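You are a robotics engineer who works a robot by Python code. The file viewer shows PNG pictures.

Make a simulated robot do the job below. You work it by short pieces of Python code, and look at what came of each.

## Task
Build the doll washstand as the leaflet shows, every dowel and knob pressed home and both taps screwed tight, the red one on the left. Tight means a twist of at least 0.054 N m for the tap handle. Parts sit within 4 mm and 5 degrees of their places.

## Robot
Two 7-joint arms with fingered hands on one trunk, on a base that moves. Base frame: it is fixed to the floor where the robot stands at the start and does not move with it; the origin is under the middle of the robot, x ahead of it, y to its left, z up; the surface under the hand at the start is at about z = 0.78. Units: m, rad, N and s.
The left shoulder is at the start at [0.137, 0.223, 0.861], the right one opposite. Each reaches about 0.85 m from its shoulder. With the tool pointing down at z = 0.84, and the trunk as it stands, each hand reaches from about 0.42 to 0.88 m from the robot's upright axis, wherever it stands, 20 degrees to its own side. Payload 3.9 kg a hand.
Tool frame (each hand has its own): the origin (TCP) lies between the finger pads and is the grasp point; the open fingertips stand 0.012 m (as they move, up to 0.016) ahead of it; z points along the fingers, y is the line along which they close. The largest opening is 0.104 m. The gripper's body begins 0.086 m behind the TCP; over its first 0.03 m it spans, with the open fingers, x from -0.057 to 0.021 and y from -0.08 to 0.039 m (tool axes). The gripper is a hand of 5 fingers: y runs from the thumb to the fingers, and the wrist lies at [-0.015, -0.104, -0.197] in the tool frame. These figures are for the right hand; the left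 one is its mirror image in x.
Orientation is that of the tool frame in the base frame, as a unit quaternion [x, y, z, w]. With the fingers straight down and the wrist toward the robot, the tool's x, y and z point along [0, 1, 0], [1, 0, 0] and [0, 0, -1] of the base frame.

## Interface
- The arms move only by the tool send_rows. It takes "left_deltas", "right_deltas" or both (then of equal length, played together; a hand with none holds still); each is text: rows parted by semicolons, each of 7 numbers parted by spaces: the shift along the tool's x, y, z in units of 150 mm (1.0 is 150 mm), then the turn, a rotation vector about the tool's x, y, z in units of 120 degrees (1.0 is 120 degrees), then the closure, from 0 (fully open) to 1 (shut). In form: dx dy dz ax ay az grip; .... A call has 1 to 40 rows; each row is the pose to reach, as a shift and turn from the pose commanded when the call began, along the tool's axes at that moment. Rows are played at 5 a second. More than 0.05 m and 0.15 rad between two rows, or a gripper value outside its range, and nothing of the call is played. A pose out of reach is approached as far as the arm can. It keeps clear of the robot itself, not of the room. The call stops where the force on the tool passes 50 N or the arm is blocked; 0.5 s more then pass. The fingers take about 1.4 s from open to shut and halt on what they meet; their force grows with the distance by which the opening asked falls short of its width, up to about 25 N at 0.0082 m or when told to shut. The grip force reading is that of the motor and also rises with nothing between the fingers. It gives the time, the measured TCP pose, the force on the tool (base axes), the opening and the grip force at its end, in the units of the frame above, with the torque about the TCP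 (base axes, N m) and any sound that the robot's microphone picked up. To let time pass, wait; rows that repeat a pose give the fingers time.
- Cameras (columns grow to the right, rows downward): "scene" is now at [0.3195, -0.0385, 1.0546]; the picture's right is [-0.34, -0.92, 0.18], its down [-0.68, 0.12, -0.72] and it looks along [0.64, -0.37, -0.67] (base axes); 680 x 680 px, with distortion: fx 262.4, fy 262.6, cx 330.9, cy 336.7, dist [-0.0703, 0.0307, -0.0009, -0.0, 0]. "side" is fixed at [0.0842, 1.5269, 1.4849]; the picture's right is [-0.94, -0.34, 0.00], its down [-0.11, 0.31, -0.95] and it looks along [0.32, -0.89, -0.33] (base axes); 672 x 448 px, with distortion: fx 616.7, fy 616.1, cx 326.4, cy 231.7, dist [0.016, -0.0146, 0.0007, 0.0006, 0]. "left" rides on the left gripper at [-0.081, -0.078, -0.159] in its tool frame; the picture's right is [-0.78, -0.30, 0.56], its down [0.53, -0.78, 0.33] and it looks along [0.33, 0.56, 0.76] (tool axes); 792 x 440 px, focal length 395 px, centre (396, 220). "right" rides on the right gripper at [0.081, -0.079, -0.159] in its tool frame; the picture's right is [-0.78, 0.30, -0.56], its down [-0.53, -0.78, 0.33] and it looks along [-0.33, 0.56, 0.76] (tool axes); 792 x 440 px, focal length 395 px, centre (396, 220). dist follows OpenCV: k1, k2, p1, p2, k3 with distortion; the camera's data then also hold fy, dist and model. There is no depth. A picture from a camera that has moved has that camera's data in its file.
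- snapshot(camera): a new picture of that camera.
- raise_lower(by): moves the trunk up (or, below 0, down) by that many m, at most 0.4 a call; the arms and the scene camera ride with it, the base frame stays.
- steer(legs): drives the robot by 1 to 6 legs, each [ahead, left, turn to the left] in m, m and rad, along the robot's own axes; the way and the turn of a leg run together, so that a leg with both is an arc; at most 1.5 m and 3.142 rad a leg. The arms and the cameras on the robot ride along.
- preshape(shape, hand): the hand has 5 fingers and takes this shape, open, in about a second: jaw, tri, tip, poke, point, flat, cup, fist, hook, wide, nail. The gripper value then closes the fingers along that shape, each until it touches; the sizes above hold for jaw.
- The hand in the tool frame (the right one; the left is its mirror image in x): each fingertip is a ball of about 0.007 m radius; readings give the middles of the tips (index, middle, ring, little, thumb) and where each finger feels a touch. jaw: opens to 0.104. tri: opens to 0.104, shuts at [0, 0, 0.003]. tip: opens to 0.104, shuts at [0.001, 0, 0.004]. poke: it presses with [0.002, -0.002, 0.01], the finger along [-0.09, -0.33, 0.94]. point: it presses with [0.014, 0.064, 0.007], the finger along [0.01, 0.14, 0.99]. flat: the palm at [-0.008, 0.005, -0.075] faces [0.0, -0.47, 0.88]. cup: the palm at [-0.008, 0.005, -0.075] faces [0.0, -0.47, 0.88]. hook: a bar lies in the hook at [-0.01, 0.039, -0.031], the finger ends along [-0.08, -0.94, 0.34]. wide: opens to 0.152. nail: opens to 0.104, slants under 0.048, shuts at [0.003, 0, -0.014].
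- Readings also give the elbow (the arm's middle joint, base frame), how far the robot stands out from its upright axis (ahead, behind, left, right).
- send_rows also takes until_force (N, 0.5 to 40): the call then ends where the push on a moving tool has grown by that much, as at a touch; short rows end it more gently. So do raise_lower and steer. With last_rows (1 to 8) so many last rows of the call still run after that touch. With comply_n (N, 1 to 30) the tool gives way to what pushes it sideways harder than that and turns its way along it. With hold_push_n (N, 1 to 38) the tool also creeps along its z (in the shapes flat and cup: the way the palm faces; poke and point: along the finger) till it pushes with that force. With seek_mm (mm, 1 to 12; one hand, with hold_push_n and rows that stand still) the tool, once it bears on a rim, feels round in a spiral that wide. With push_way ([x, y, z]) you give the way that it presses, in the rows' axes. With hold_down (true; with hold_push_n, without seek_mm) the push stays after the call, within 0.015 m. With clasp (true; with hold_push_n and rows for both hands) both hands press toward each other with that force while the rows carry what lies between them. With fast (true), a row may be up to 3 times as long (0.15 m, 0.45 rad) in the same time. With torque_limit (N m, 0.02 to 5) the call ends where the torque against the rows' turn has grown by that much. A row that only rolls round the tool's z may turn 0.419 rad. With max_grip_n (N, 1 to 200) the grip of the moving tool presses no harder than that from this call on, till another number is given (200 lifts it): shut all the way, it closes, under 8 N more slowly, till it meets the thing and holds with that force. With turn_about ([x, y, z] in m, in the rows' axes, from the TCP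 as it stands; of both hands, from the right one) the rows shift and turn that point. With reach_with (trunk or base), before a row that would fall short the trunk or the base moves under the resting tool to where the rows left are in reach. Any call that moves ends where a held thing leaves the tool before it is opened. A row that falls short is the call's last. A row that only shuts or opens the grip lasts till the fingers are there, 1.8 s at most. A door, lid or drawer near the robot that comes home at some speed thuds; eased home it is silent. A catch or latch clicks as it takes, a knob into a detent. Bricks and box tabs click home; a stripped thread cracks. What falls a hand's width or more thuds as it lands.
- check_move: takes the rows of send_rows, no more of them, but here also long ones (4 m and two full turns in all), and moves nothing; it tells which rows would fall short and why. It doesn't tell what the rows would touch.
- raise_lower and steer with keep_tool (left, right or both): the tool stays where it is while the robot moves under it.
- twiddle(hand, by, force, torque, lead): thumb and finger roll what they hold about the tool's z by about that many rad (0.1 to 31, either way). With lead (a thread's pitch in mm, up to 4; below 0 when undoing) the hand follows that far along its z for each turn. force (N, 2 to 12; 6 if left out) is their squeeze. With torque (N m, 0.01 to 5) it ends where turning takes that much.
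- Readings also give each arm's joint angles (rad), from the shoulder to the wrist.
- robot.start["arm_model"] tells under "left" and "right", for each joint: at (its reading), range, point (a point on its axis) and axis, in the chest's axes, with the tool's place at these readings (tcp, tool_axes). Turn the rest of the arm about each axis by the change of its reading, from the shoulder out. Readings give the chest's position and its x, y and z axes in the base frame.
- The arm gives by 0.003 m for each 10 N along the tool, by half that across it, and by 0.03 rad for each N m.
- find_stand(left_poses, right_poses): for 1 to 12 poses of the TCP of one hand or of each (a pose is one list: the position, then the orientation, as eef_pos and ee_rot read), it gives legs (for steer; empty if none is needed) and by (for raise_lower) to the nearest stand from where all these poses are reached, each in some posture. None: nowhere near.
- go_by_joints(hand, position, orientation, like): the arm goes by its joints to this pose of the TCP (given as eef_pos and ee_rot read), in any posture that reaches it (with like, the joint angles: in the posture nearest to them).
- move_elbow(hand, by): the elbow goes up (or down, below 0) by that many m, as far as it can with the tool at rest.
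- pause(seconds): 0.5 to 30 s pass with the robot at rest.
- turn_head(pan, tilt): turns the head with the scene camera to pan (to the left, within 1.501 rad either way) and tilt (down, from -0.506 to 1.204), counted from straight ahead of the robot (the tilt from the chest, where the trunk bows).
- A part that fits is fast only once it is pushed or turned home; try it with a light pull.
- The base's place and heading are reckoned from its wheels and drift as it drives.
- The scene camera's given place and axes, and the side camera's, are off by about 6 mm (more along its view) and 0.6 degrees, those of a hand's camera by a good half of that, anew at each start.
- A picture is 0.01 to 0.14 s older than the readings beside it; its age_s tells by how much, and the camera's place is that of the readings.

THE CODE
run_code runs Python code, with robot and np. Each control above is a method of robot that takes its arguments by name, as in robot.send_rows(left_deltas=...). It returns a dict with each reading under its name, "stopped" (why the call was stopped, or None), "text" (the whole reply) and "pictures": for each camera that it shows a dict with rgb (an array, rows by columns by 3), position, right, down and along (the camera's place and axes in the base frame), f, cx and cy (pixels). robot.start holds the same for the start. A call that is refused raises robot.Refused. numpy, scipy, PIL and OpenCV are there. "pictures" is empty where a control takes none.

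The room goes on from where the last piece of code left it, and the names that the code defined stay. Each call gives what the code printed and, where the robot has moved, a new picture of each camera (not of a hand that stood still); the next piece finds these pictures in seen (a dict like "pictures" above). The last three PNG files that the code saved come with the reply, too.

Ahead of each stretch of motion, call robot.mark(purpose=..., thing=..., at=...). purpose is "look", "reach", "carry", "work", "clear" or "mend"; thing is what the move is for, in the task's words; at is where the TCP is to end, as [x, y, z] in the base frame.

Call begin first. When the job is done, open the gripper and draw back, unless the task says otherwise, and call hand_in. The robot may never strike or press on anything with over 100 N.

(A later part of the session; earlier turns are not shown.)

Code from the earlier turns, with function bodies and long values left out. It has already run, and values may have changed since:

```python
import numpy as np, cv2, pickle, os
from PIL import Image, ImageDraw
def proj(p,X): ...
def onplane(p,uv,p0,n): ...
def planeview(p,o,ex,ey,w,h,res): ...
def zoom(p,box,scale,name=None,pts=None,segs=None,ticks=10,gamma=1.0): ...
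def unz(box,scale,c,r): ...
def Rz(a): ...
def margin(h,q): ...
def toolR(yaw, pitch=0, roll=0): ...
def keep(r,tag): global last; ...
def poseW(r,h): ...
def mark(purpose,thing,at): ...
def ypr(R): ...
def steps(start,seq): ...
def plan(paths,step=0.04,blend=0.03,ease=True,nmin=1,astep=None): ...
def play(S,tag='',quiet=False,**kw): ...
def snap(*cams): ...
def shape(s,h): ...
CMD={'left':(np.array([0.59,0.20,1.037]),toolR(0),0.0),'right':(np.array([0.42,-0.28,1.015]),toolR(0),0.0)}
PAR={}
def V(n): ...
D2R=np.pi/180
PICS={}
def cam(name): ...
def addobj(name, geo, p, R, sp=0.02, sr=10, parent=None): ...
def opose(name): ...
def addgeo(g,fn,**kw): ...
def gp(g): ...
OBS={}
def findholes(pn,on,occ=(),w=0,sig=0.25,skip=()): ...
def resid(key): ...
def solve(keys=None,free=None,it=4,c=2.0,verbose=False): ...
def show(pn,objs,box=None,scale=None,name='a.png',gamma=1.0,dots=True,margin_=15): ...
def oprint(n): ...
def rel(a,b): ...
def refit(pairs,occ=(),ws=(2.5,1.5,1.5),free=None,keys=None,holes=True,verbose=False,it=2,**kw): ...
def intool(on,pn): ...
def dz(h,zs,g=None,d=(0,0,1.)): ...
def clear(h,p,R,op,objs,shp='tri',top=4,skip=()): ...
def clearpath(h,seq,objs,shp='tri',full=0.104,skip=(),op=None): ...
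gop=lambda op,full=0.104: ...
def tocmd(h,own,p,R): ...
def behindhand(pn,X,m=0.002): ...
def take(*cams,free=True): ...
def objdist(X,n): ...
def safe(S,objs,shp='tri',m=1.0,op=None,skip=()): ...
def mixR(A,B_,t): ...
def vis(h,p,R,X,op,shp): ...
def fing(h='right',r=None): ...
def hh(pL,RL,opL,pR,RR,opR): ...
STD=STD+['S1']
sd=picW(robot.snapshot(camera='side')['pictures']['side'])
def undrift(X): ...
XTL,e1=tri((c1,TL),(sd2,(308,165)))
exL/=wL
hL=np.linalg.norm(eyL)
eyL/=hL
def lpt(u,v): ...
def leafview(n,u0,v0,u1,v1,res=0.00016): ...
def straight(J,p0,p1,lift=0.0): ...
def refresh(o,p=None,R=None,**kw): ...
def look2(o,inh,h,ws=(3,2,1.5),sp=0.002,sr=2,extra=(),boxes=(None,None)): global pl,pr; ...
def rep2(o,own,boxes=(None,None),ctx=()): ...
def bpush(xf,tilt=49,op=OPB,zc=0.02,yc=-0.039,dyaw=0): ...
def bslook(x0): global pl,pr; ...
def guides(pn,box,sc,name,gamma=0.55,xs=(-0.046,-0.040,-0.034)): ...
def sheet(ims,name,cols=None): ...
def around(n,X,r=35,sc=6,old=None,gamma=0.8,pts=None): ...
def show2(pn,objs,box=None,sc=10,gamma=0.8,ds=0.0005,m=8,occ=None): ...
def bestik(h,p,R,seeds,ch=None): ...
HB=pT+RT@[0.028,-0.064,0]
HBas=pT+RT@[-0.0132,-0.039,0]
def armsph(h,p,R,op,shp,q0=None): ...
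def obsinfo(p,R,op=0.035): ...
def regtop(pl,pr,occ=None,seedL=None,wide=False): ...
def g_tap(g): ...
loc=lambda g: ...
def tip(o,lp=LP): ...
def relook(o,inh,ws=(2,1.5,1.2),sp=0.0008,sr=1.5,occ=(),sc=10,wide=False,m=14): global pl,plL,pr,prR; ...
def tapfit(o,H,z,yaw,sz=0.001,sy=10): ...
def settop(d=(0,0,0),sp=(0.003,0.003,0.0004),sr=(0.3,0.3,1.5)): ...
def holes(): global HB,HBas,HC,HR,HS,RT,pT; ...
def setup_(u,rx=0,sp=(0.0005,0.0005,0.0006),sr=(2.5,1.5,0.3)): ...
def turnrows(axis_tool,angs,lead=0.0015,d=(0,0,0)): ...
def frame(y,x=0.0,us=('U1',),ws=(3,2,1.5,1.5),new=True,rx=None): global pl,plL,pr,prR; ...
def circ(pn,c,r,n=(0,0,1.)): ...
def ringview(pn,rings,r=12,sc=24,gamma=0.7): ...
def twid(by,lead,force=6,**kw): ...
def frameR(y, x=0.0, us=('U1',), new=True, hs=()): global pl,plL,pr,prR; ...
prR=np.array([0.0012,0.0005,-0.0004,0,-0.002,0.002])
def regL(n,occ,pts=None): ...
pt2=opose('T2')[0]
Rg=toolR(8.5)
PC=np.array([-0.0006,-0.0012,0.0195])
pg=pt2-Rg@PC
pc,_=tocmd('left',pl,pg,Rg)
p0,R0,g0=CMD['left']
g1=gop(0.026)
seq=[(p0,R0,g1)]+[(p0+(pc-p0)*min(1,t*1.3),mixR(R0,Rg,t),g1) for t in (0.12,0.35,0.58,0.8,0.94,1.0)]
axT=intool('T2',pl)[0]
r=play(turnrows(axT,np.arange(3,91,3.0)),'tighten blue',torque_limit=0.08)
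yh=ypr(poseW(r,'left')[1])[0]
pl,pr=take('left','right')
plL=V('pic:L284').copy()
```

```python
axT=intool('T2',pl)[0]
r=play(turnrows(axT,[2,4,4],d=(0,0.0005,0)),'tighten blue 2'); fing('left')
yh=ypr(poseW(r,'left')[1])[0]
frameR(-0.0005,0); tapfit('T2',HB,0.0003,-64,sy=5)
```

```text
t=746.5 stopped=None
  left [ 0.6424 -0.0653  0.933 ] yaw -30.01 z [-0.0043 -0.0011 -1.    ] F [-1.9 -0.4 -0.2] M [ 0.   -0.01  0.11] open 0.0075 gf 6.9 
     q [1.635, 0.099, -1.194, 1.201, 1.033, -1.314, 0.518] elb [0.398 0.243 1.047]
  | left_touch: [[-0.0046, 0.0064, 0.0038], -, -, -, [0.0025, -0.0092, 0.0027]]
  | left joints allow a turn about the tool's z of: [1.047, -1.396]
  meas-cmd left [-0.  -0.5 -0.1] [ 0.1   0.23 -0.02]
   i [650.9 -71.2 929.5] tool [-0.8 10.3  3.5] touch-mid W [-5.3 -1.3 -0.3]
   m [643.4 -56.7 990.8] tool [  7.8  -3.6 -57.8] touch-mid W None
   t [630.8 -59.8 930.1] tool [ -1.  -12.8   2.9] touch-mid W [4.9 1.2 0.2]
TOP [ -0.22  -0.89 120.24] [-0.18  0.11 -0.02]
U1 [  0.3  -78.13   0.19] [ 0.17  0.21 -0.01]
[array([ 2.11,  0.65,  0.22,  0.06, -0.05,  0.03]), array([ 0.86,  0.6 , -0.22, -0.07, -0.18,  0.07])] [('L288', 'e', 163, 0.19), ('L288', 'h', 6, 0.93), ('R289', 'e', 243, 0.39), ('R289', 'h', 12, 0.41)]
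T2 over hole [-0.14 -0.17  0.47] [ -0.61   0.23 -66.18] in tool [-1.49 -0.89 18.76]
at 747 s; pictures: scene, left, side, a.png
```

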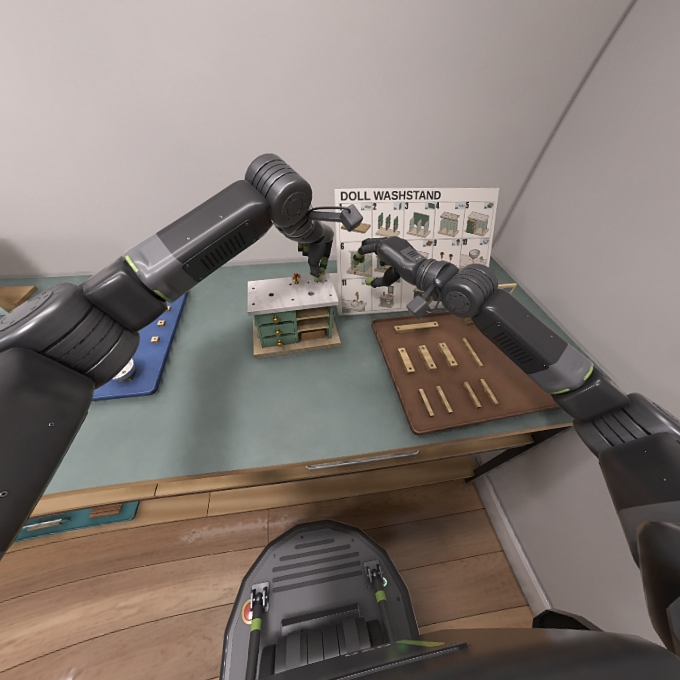

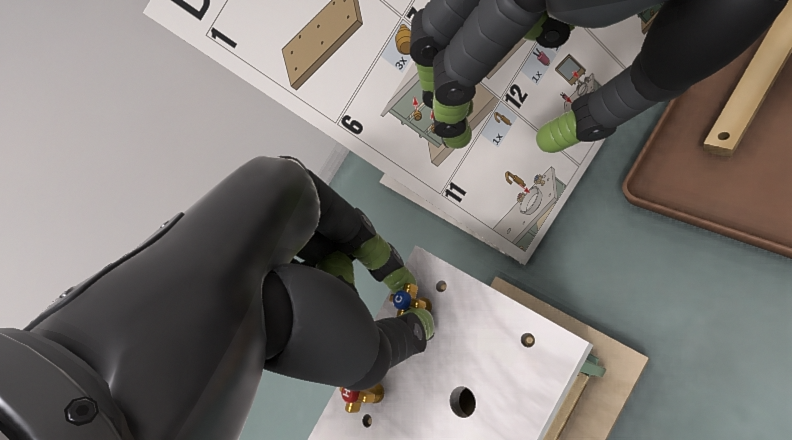

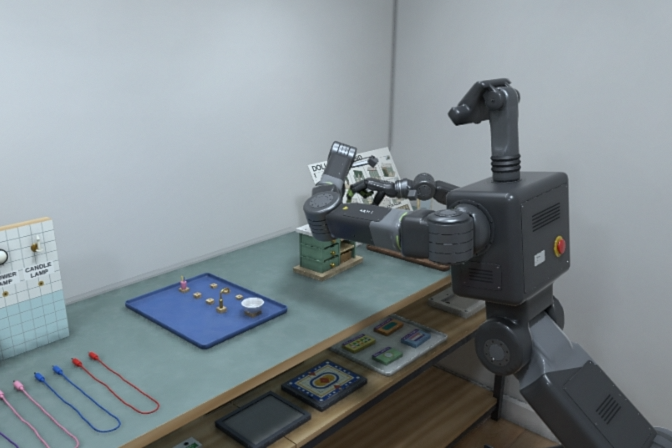

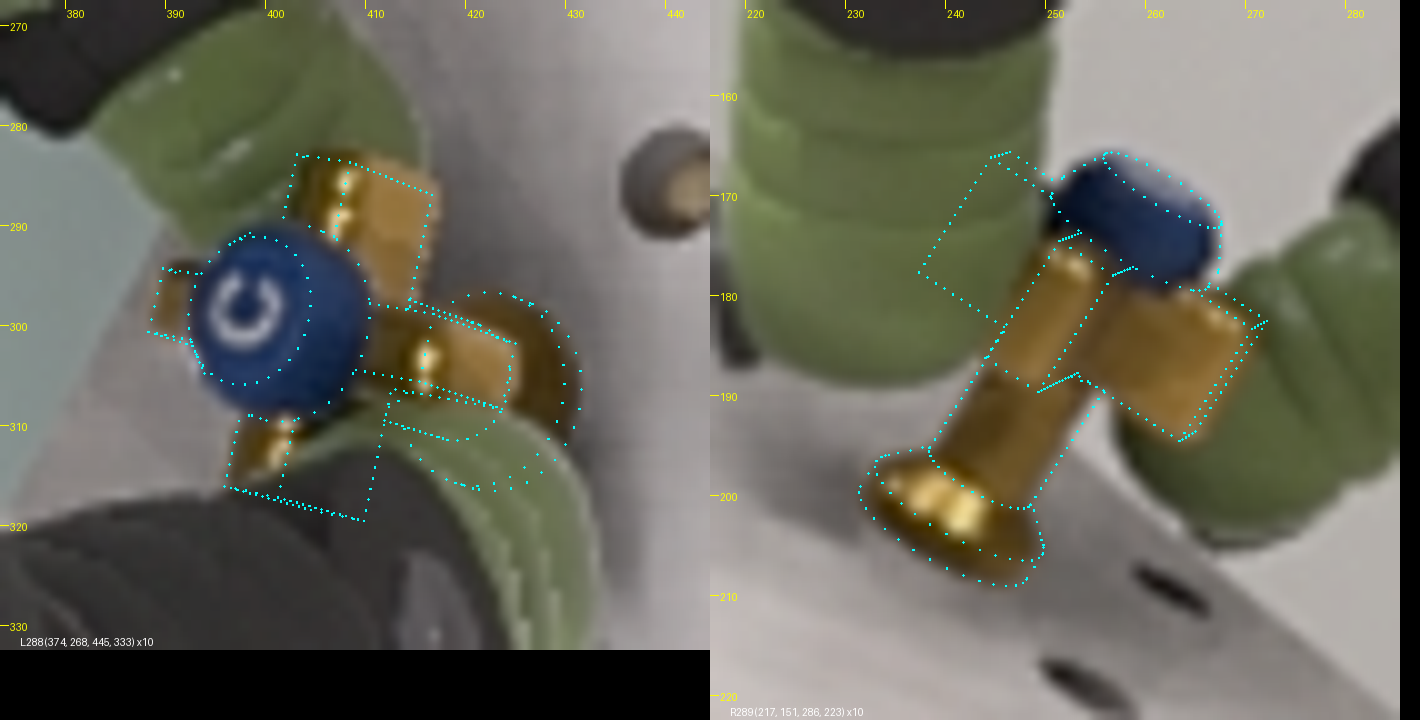

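```python
p_,R_=rel('T2','TOP'); addobj('BLUE','tap',p_,R_,parent='TOP')
Xb=np.array([0.5367,0.365,0.805]); out=[]
for n,d in PICS.items():
    try: k=int(n[1:])
    except: continue
    c=cam(n); X=undrift(Xb) if k<208 else Xb; uv=proj(c,X); H_,W_=c['rgb'].shape[:2]; D=np.linalg.norm(X-c['position'])
    if 20<uv[0]<W_-20 and 10<uv[1]<H_-10 and D/c['f']<0.0013:
        try: hid=behindhand(n,X[None],0.0)[0] if 'hands' in d else None
        except Exception: hid=None
        if not hid: out.append((round(D/c['f']*1000,2),n,np.round(uv).tolist(),round(float(np.degrees(np.arcsin((c['position']-X)[2]/D))))))
print(sorted(out)[:40])
```

```text
[(np.float64(1.11), 'R58', [374.0, 19.0], 30), (np.float64(1.11), 'R60', [377.0, 17.0], 30), (np.float64(1.12), 'R56', [370.0, 25.0], 31), (np.float64(1.13), 'R52', [378.0, 19.0], 32), (np.float64(1.13), 'R54', [367.0, 26.0], 32), (np.float64(1.2), 'L0', [429.0, 241.0], 55)]
at 747 s; pictures: none, as the robot has not moved
```

```python
ims=[around('L0',Xb,45,5),around('R54',Xb,45,5),around('R240',Xb,45,5),around('C244',Xb,28,8)]
ims.append(leafview('R62',0.9,0.36,1.0,0.46,0.00009)); ims.append(leafview('L250',0.02,0.72,0.22,0.98,0.00018))
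sheet(ims,'a.png',3)
sd=snap('side')['side']; uv=proj(sd,Xb); print(uv); zoom(sd,(int(uv[0])-50,int(uv[1])-25,int(uv[0])+25,int(uv[1])+25),12,'b.png')
```

```text
Traceback (most recent call last):
  File "code359", line 2, in <module>
    ims.append(leafview('R62',0.9,0.36,1.0,0.46,0.00009)); ims.append(leafview('L250',0.02,0.72,0.22,0.98,0.00018))
               ~~~~~~~~^^^^^^^^^^^^^^^^^^^^^^^^^^^^^^^^^
  File "code284", line 2, in leafview
    o=lpt(u0,v0); new=n[1:].isdigit() and int(n[1:])>=208
  File "code283", line 10, in lpt
    def lpt(u,v): return XTL+exL*u*wL+eyL*v*hL
                             ~~~~~^~~
ValueError: setting an array element with a sequence. The requested array has an inhomogeneous shape after 2 dimensions. The detected shape was (6, 3) + inhomogeneous part.
at 747 s; pictures: none, as the robot has not moved
```

```python
WLF=0.4003; HLF=hL; print(hL)
def lpt(u,v): return XTL+exL*u*WLF+eyL*v*HLF
def leafview(n,u0,v0,u1,v1,res=0.00016):
    o=lpt(u0,v0); o=o if int(n[1:])>=208 else undrift(o)
    im=planeview(cam(n),o,exL,eyL,(u1-u0)*WLF,(v1-v0)*HLF,res).astype(float)
    im=np.clip(im*240/max(1,np.percentile(im,90)),0,255).astype(np.uint8); I=Image.fromarray(im); ImageDraw.Draw(I).text((3,3),n,fill='red'); return I
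ims=[around('L0',Xb,45,5),around('R54',Xb,45,5),around('R240',Xb,45,5),around('C244',Xb,28,8)]
ims.append(leafview('R62',0.89,0.36,1.0,0.5,0.0001)); ims.append(leafview('L250',0.02,0.68,0.23,0.98,0.00019))
sheet(ims,'a.png',3)
sd=snap('side')['side']; uv=proj(sd,Xb); print(uv); zoom(sd,(int(uv[0])-80,int(uv[1])-40,int(uv[0])+25,int(uv[1])+25),12,'b.png')
```

```text
0.29421438338844064
[251.0791 304.0135]
at 747 s; pictures: a.png, b.png
```

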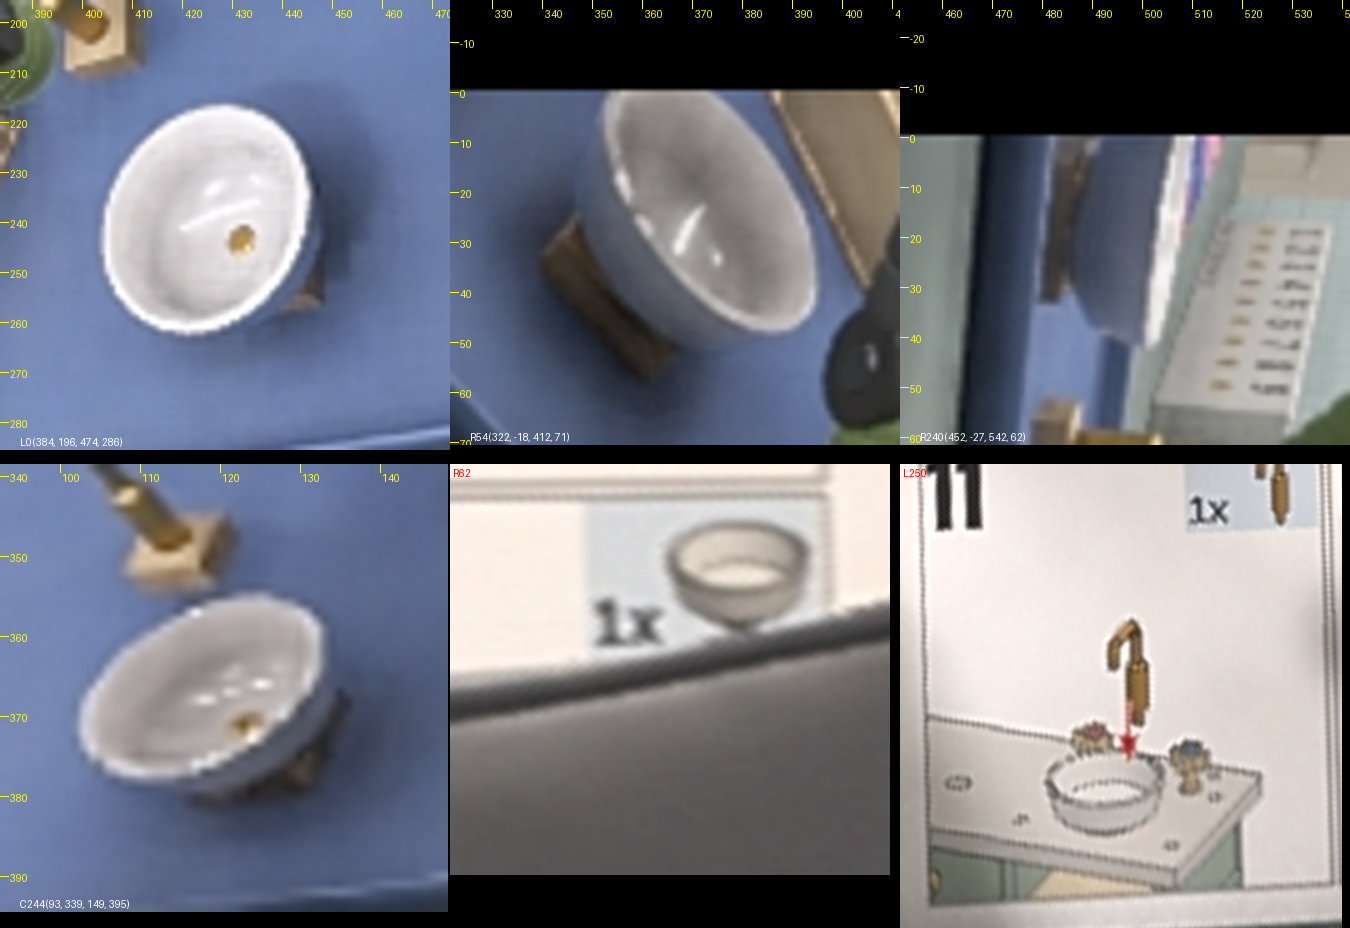

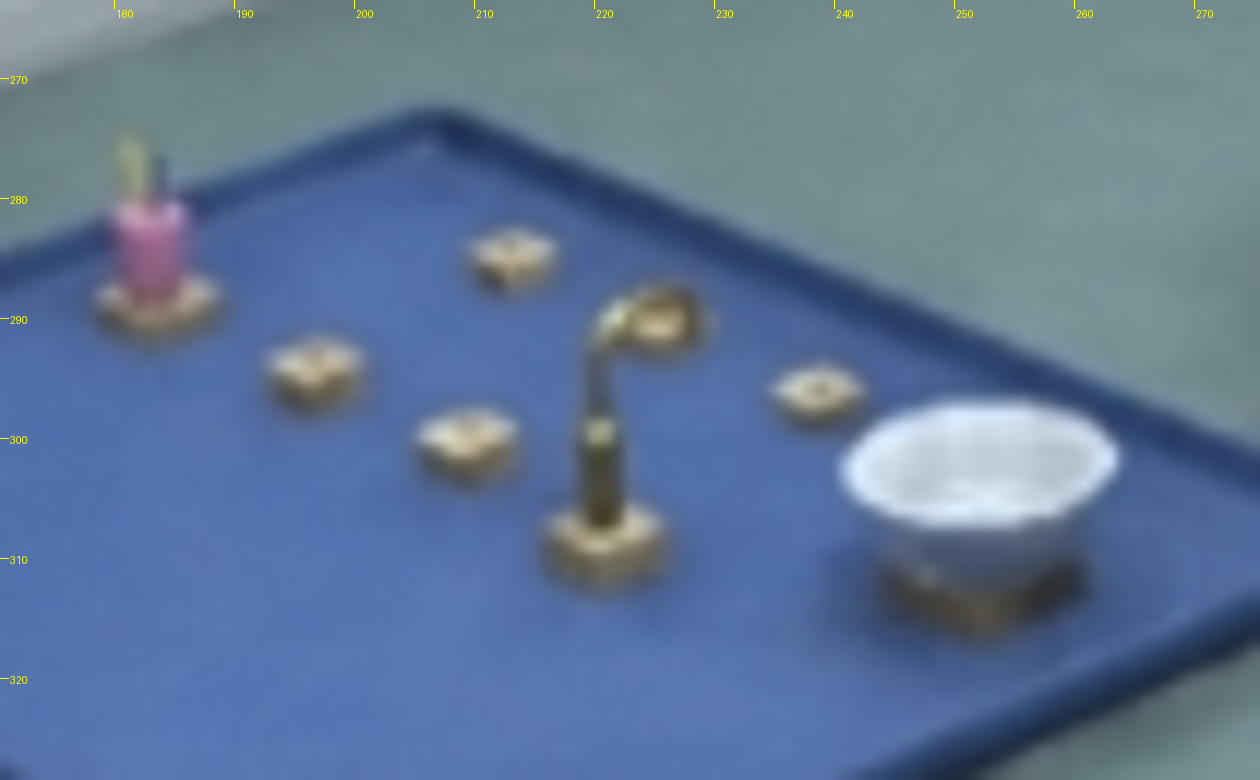

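```python
def g_basin(g): return dict(lathe=[[(g['rp'],-g['lp']),(g['rp'],0),(g['r0'],0),(g['r1'],g['z1']),(g['r2'],g['z2']),(g['R'],g['H']-0.001),(g['R']-0.0006,g['H'])]],noring=(3,4,5),rings=[((0,0,g['H']+0.0001),(0,0,1),g['R']-g['t'])])
addgeo('basin',g_basin,rp=(5.6,0.5),lp=(7,1.5),r0=(12,3),r1=(19,2),z1=(4,0.01),r2=(24,2),z2=(10,0.01),R=(27.3,1.5),H=(22,2),t=(2.5,0.7))
pbas=np.array([0.5325,0.3668,0.7925]); addobj('BA','basin',pbas,np.eye(3),sp=[0.003,0.003,0.001],sr=[0.3,0.3,0.01])
qL=np.array(last['left_joint angles'])
for y in (-60,-75,-85):
    p=HBas+[0,0,0.021]; R=toolR(y+3); q,e,pts=bestik('left',p,R,[qL]); print(y,round(margin('left',q).min(),2),clear('left',p,R,0.075,['RED','BLUE','TOP'],'tri'),hh(p,R,0.075,*CMD['right'][:2],0.035),hh(p+[0,0,0.03],R,0.075,*CMD['right'][:2],0.035))
for y in (0,-20,-45):
    p=pbas+[0,0,0.021]; R=toolR(y); q,e,pts=bestik('left',p,R,[qL]); print(y,round(margin('left',q).min(),2),np.round(pts[3],2),clear('left',p,R,0.085,['spout','table'],'tri'),[vis('left',p+[0,0,0.04],R,pbas+[0,0,0.022]+R@np.array(d),0.1,'tri')[:2] for d in ((0,0,0),(-0.027,0,0),(0.027,0,0))])
```

```text
-60 0.64 [(-1.4, 'BLUE', 'm1'), (9.7, 'TOP', 'i1'), (33.3, 'RED', 'r2')] (np.float64(55.1), 'i2', 'i1') (np.float64(55.8), 'i2', 'i2')
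-75 0.6 [(9.7, 'TOP', 'i1'), (10.3, 'BLUE', 'm1'), (34.3, 'RED', 'r2')] (np.float64(54.5), 'm2', 'i1') (np.float64(55.4), 'm2', 'i2')
-85 0.56 [(9.7, 'TOP', 'i1'), (18.0, 'BLUE', 'm1'), (34.6, 'RED', 'thumb')] (np.float64(55.3), 'm3', 'i2') (np.float64(56.1), 'm2', 'i2')
0 0.59 [0.17 0.54 1.02] [(11.8, 'spout', 'm2'), (18.3, 'table', 'thumb')] [(array([440., 307.]), 15.9), (array([481., 284.]), 30.8), (array([402., 328.]), 1.8)]
-20 0.7 [0.16 0.54 1.02] [(18.3, 'table', 'thumb'), (23.3, 'spout', 'm2')] [(array([440., 307.]), 15.9), (array([481., 284.]), 30.8), (array([402., 328.]), 1.8)]
-45 0.89 [0.18 0.53 1.01] [(18.3, 'table', 'thumb'), (24.1, 'spout', 'l3')] [(array([440., 307.]), 15.9), (array([481., 284.]), 30.8), (array([402., 328.]), 1.8)]
at 747 s; pictures: none, as the robot has not moved
```

```python
p0,R0,g0=CMD['left']; Ru=Rz(8)@R0; g1=gop(0.028)
mark('clear','blue tap',p0+[0,0,0.03])
r=play({'left':[(p0+[0,0.0005,0],Ru,g0)]},'unwind',quiet=True)
r=play(dz('left',[0],g=g1),'open blue',quiet=True); print(r['left_opening'])
p0,R0,g0=CMD['left']; Rg=toolR(-30); pa=pbas+[-0.001,0,0.021+0.036]
W_=[(p0+[0,0,0.03],R0,g0),(p0+[-0.015,0.04,0.05],R0,g0),(np.array([0.56,0.25,0.945]),Rg,gop(0.06)),(pa+[0,-0.01,0.03],Rg,0.05),(pa,Rg,0.0)]
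S=plan({'left':W_},step=0.045,blend=0.02)
ok=safe(S,STD+['RED','BLUE','spout','BA'],'tip',m=3)
if ok:
    mark('reach','basin',pa); r=play(S,'to basin'); shape('tri','left')
    pl=take('left'); sheet([show2(pl,['BA'],m=35,sc=5,ds=0.001)],'a.png')
```

```text
0.0286
left clear [(8.3, 'BLUE', 'i1', 0), (12.0, 'BLUE', 'i1', 1), (14.1, 'BLUE', 'i1', 2)]
left 14 rows; sim err 0.0000 margin 0.47 elbow zmin 1.02 q end [ 1.16  1.29 -0.95  1.76  1.51 -1.03 -0.12] elb [0.17 0.54 1.02]
every row is in reach
t=752.6 stopped=None
  left [0.5336 0.3652 0.8499] yaw -30.37 z [ 0.0013 -0.0015 -1.    ] F [-0.2 -0.1 -1.7] M [-0.01  0.01 -0.01] open 0.0976 gf 0.0 
     q [1.162, 1.281, -0.946, 1.765, 1.508, -1.04, -0.117] elb [0.17  0.537 1.018]
  | left joints allow a turn about the tool's z of: [2.793, -2.967]
  meas-cmd left [ 2.1 -1.6  0.4] [-0.09 -0.07 -0.37]
left tri 0.0949 [[-0.0083, 0.0582, 0.0031], [0.0076, 0.054, 0.0042], [0.0252, -0.0074, -0.0562], [0.0354, -0.0081, -0.0623], [0.0, -0.0586, 0.0016]]
at 754 s; pictures: scene, left, side, a.png
```

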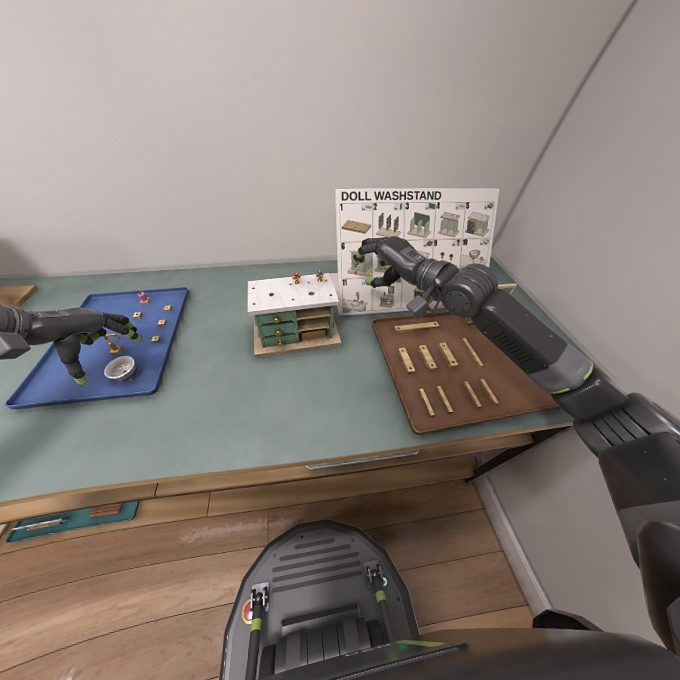

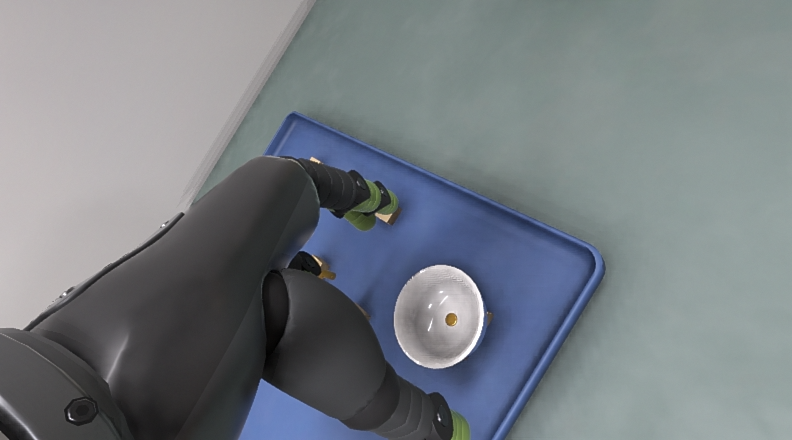

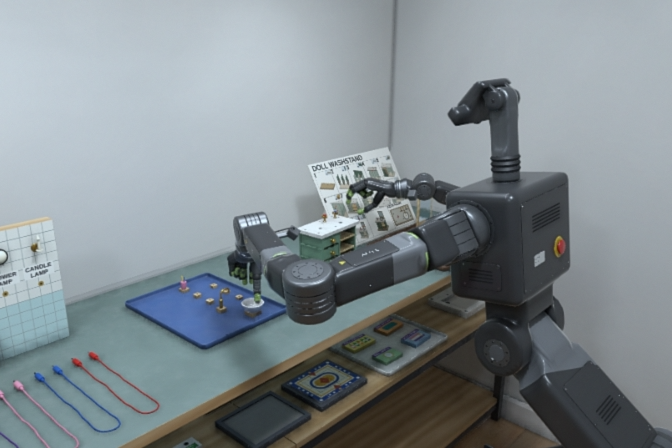

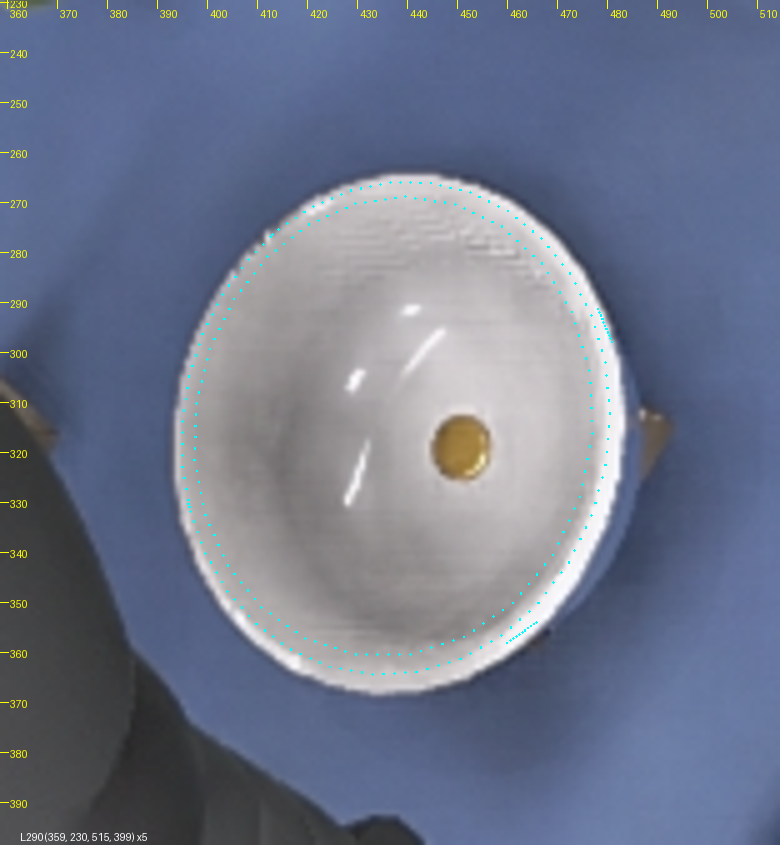

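```python
def g_rim(g): return dict(rings=[((0,0,0),(0,0,1),g['R']/1.004)])
addgeo('rim',g_rim,R=(28,0.6)); addobj('RIM','rim',[0.532,0.3668,0.8145],np.eye(3),sp=[0.003,0.003,0.0006],sr=[0.4,0.4,0.01])
refit([(pl,'RIM')],ws=(3,2,1.5),free=['obj:RIM','geo:rim'],spacing=2,thr=20,verbose=True); oprint('RIM'); print(gp('rim'))
prim=opose('RIM')[0]; c=cam(pl); dr_=onplane(c,unz((359,230),5,461,448),prim,np.cross(np.cross([0,0,1],prim-c['position']),[0,0,1])); print('drain',dr_)
a1=show2(pl,['RIM'],m=15,sc=5,ds=0.001); pr0=pl
Rg=toolR(-30); PB=np.array([0.0,-0.0003,0.0035-0.0045]); pg=prim-Rg@PB; pc,Rc=tocmd('left',pl,pg,Rg); print(pg,pc)
S=plan({'left':[(pc+[0,0,0.018],Rc,gop(0.078)),(pc,Rc,gop(0.072))]},step=0.012,blend=0.008)
refresh('BA',prim-[0,0,0.022]); print(clearpath('left',S['left'],['spout','BA','table'],'tri'))
mark('reach','basin',pg); r=play(S,'down to basin',max_grip_n=6); print(r['left_fingertips'])
pl=take('left'); PAR['pic:'+pl]['s'][2]=0.0003; refit([(pl,'RIM')],ws=(4,3,2,1.5),free=['pic:'+pl],spacing=2,thr=20,verbose=True); print('in tool',intool('RIM',pl)[0]*1000,V('pic:'+pl))
sheet([a1,show2(pl,['RIM'],m=15,sc=5,ds=0.001)],'a.png')
```

```text
('L290', 'RIM', 'e') 128 med 0.11 px, >1px: 0
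RIM [532.  367.1 814.5] rpy [0.15 0.06 0.  ] sd [0.33 0.11 0.59] [0.26 0.24 0.01]
{'R': 28.08}
drain [0.532  0.3672 0.7957]
[0.5322 0.367  0.8135] [0.5312 0.3678 0.8134]
[(8.7, 'BA', 'i1', 4), (8.8, 'BA', 'i1', 3), (12.1, 'BA', 'i1', 2)]
t=756.3 stopped=None
  left [0.5334 0.3673 0.8151] yaw -30.37 z [ 0.  0. -1.] F [ 0.2 -0.6 -0.6] M [ 0.01 -0.02  0.02] open 0.0707 gf 0.1 
     q [1.089, 1.278, -0.969, 1.752, 1.482, -0.951, -0.136] elb [0.167 0.538 1.011]
  | left joints allow a turn about the tool's z of: [2.793, -2.967]
  meas-cmd left [ 2.2 -0.5  1.7] [-0.08 -0.02 -0.6 ]
[[-0.0081, 0.0438, 0.0038], [0.0091, 0.0434, 0.0038], [0.0252, -0.0074, -0.0562], [0.0354, -0.0081, -0.0623], [0.0, -0.0432, 0.003]]
('L291', 'RIM', 'e') 113 med 0.16 px, >1px: 2
in tool [ 0.3399  0.2135 -1.3574] [-0.0008 -0.0003 -0.0003 -0.0012  0.0011  0.    ]
at 756 s; pictures: scene, left, side, a.png
```

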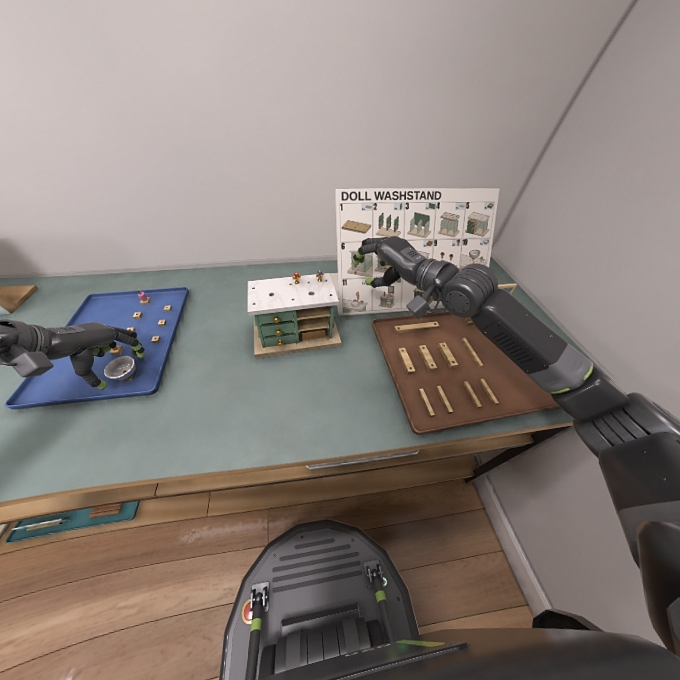

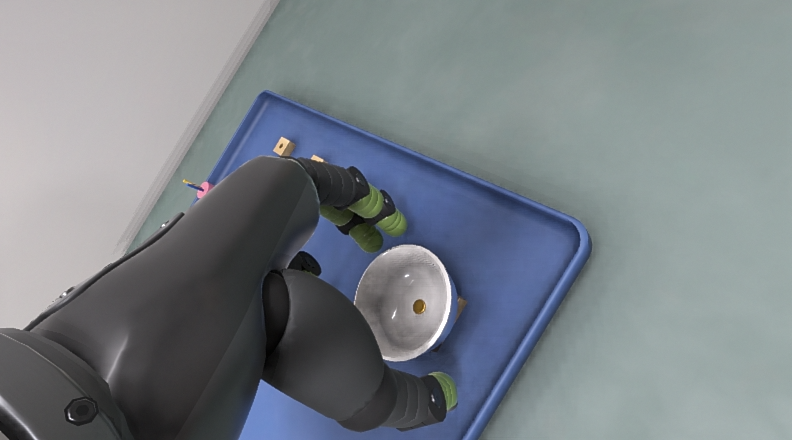

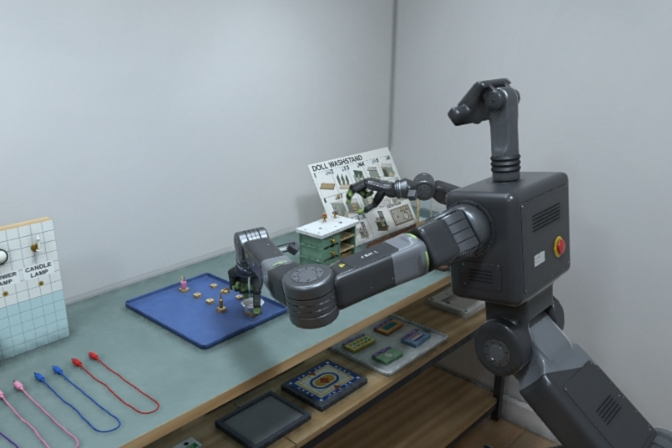

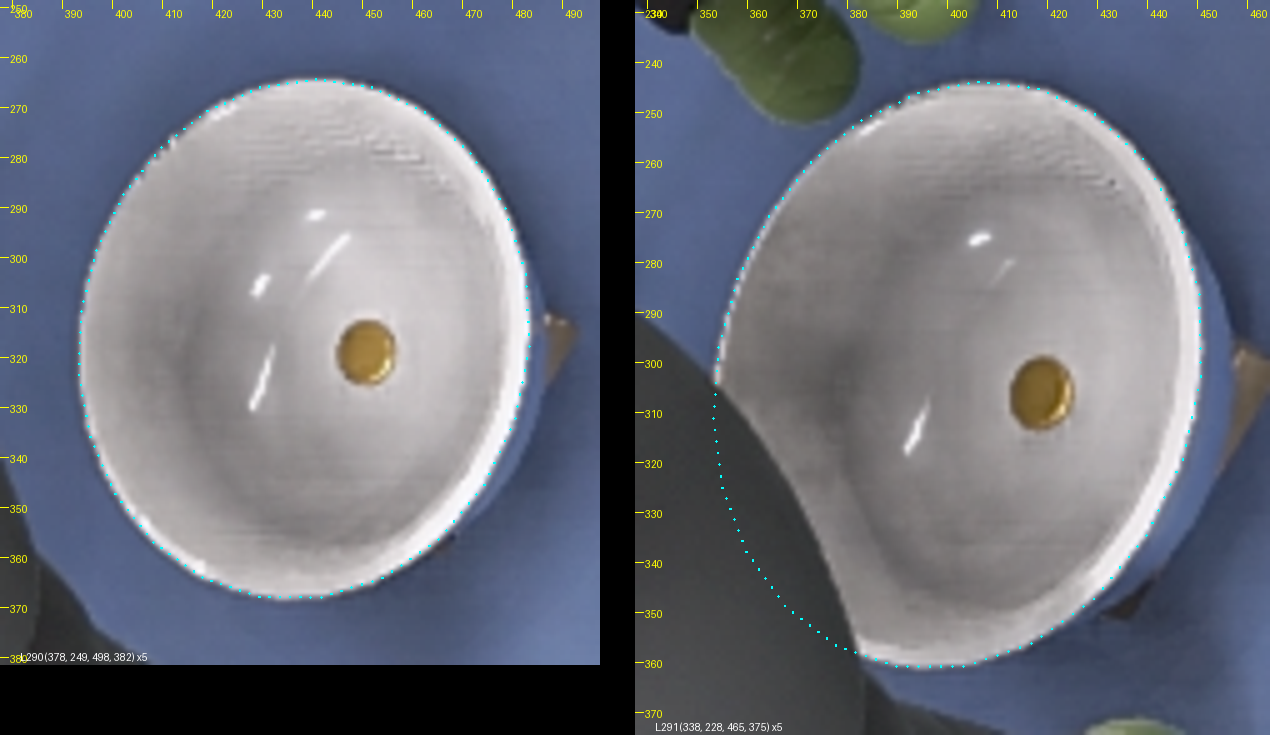

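```python
r=play(dz('left',[0],g=1.0),'close basin',max_grip_n=6); fing('left')
pv=V('pic:'+pl).copy(); pl=take('left'); PAR['pic:'+pl]['v'][:]=pv; refresh('RIM',sp=[0.001,0.001,0.0005],sr=[2,2,0.01])
refit([(pl,'RIM')],ws=(3,2,1.5),free=['obj:RIM'],spacing=2,thr=20,verbose=True); oprint('RIM'); print('in tool',intool('RIM',pl)[0]*1000)
sheet([show2(pl,['RIM'],m=35,sc=5,ds=0.001)],'a.png')
```

```text
t=757.8 stopped=None
  left [0.5334 0.3674 0.8154] yaw -30.37 z [ 0.0013 -0.0015 -1.    ] F [ 0.7 -0.9  0.3] M [-0.01  0.01 -0.04] open 0.0467 gf 6.1 
     q [1.089, 1.278, -0.969, 1.752, 1.482, -0.951, -0.134] elb [0.167 0.538 1.011]
  | left_mean force: [0.04, 0.04, 0.15]
  | left_touch: [[-0.0068, 0.0252, 0.0026], [0.0075, 0.0252, 0.0032], -, -, [0.0006, -0.0247, 0.0011]]
  | right_mean force: [0.18, -0.06, 0.18]
  | left joints allow a turn about the tool's z of: [2.793, -2.967]
  meas-cmd left [ 2.2 -0.3  2. ] [-0.17 -0.09 -0.6 ]
   i [554.  344.2 811.3] tool [-9.6 29.5  4.2] touch-mid W [-2.3  4.6  1.6]
   m [564.4 359.9 811.9] tool [ 9.2 30.5  3.6] touch-mid W [-5.4  1.2  0.4]
   t [506.1 382.9 812.6] tool [ -0.5 -31.4   2.7] touch-mid W [ 6.3 -2.4  1.6]
('L292', 'RIM', 'e') 73 med 0.17 px, >1px: 0
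RIM [532.2 367.2 814.6] rpy [-0.43  0.01 -0.  ] sd [0.31 0.07 0.45] [0.49 0.36 0.01]
in tool [ 0.4474  0.3266 -1.2311]
at 758 s; pictures: scene, left, side, a.png
```

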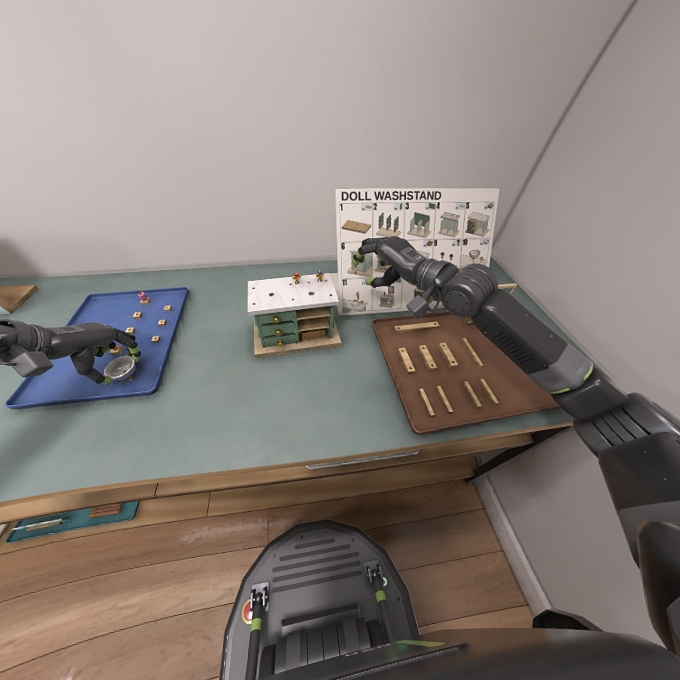

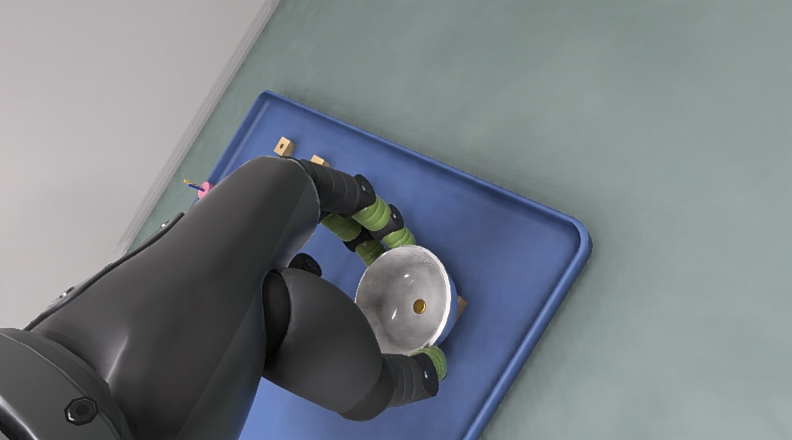

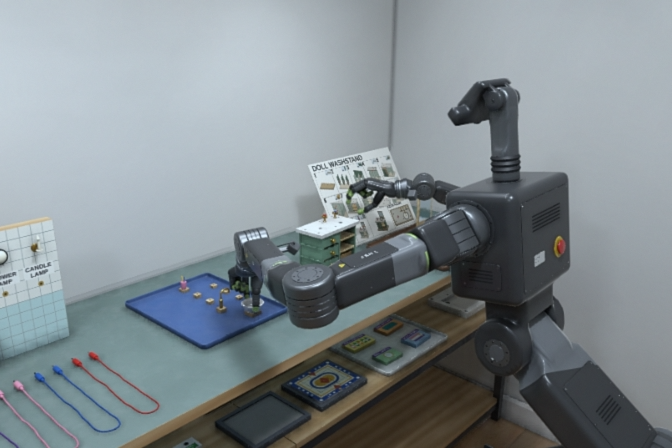

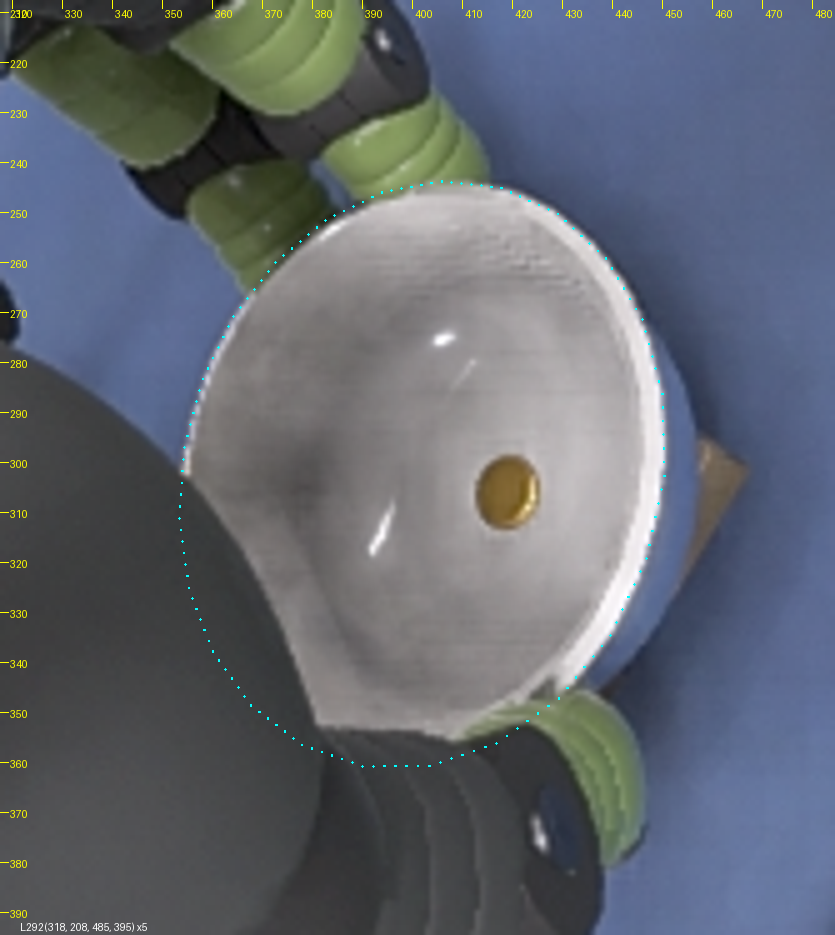

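```python
p0,R0,g0=CMD['left']; Ri=toolR(-78); pa=HBas+[0,0,0.030+0.010]+[-0.003,-0.0005,0]
W_=[(p0+[0.004,-0.012,0.06],R0,1.0),(np.array([0.565,0.21,0.965]),mixR(R0,Ri,0.45),1.0),(np.array([0.588,0.04,0.98]),mixR(R0,Ri,0.9),1.0),(pa+[-0.002,0.004,0.02],Ri,1.0),(pa,Ri,1.0)]
S0=dz('left',[0.003,0.008,0.014]); sv=CMD['left']; CMD['left']=S0['left'][-1]
S=plan({'left':W_},step=0.04,blend=0.025); CMD['left']=sv; S['left']=S0['left']+S['left']
ok=safe(S,STD+['RED','BLUE','spout'],'tri',m=5,op=0.047)
t_=np.linspace(0,6.28,24); BP=np.r_[np.c_[0.028*np.cos(t_),0.028*np.sin(t_),0*t_],np.c_[0.024*np.cos(t_),0.024*np.sin(t_),0*t_-0.013],np.c_[0.006*np.cos(t_),0.006*np.sin(t_),0*t_-0.031]]
cl=sorted((round(float(objdist(p+BP,o).min()*1000),1),o,i) for i,(p,R,g) in enumerate(S['left']) for o in ('RED','BLUE','TOP','spout'))[:4]; print(cl)
if ok and cl[0][0]>7:
    mark('carry','basin',HBas+[0,0,0.021]); r=play(S,'carry basin'); fing('left')
    pl,pr=take('left','right'); zoom(cam(pr),(40,40,300,260),4.5,'a.png')
```

```text
left clear [(20.0, 'BLUE', 'm1', 52), (22.1, 'BLUE', 'm1', 51), (24.3, 'BLUE', 'm1', 50)]
left 18 rows; sim err 0.0001 margin 0.56 elbow zmin 1.01 q end [ 1.62  0.16 -1.06  1.11  1.54 -1.39 -0.47] elb [0.39 0.26 1.04]
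every row is in reach
[(9.0, 'TOP', 17), (18.3, 'TOP', 16), (20.1, 'RED', 17), (21.1, 'BLUE', 17)]
t=762.4 stopped=None
  left [ 0.5979 -0.0436  0.9539] yaw -78.17 z [ 0.005  -0.0027 -1.    ] F [-0.6  0.8 -0.6] M [-0.   -0.02 -0.01] open 0.0443 gf 5.9 
     q [1.62, 0.178, -1.065, 1.148, 1.546, -1.379, -0.454] elb [0.394 0.267 1.043]
  | left_touch: [[-0.0072, 0.024, 0.0033], [0.0076, 0.0254, 0.0028], -, -, [0.0008, -0.0259, 0.0023]]
  | left joints allow a turn about the tool's z of: [0.698, -2.618]
  meas-cmd left [ 0.5 -0.3 -0. ] [-0.15 -0.29 -0.17]
   i [595.4 -74.  949.8] tool [-8.7 29.2  4.2] touch-mid W [0.4 5.4 0.9]
   m [611.9 -70.  950.6] tool [ 8.3 28.7  3.4] touch-mid W [-1.4  3.1  0.6]
   t [591.1 -12.9 950.1] tool [ -0.4 -31.5   3.7] touch-mid W [ 2.3 -5.2  1.4]
at 762 s; pictures: scene, left, side, a.png
```

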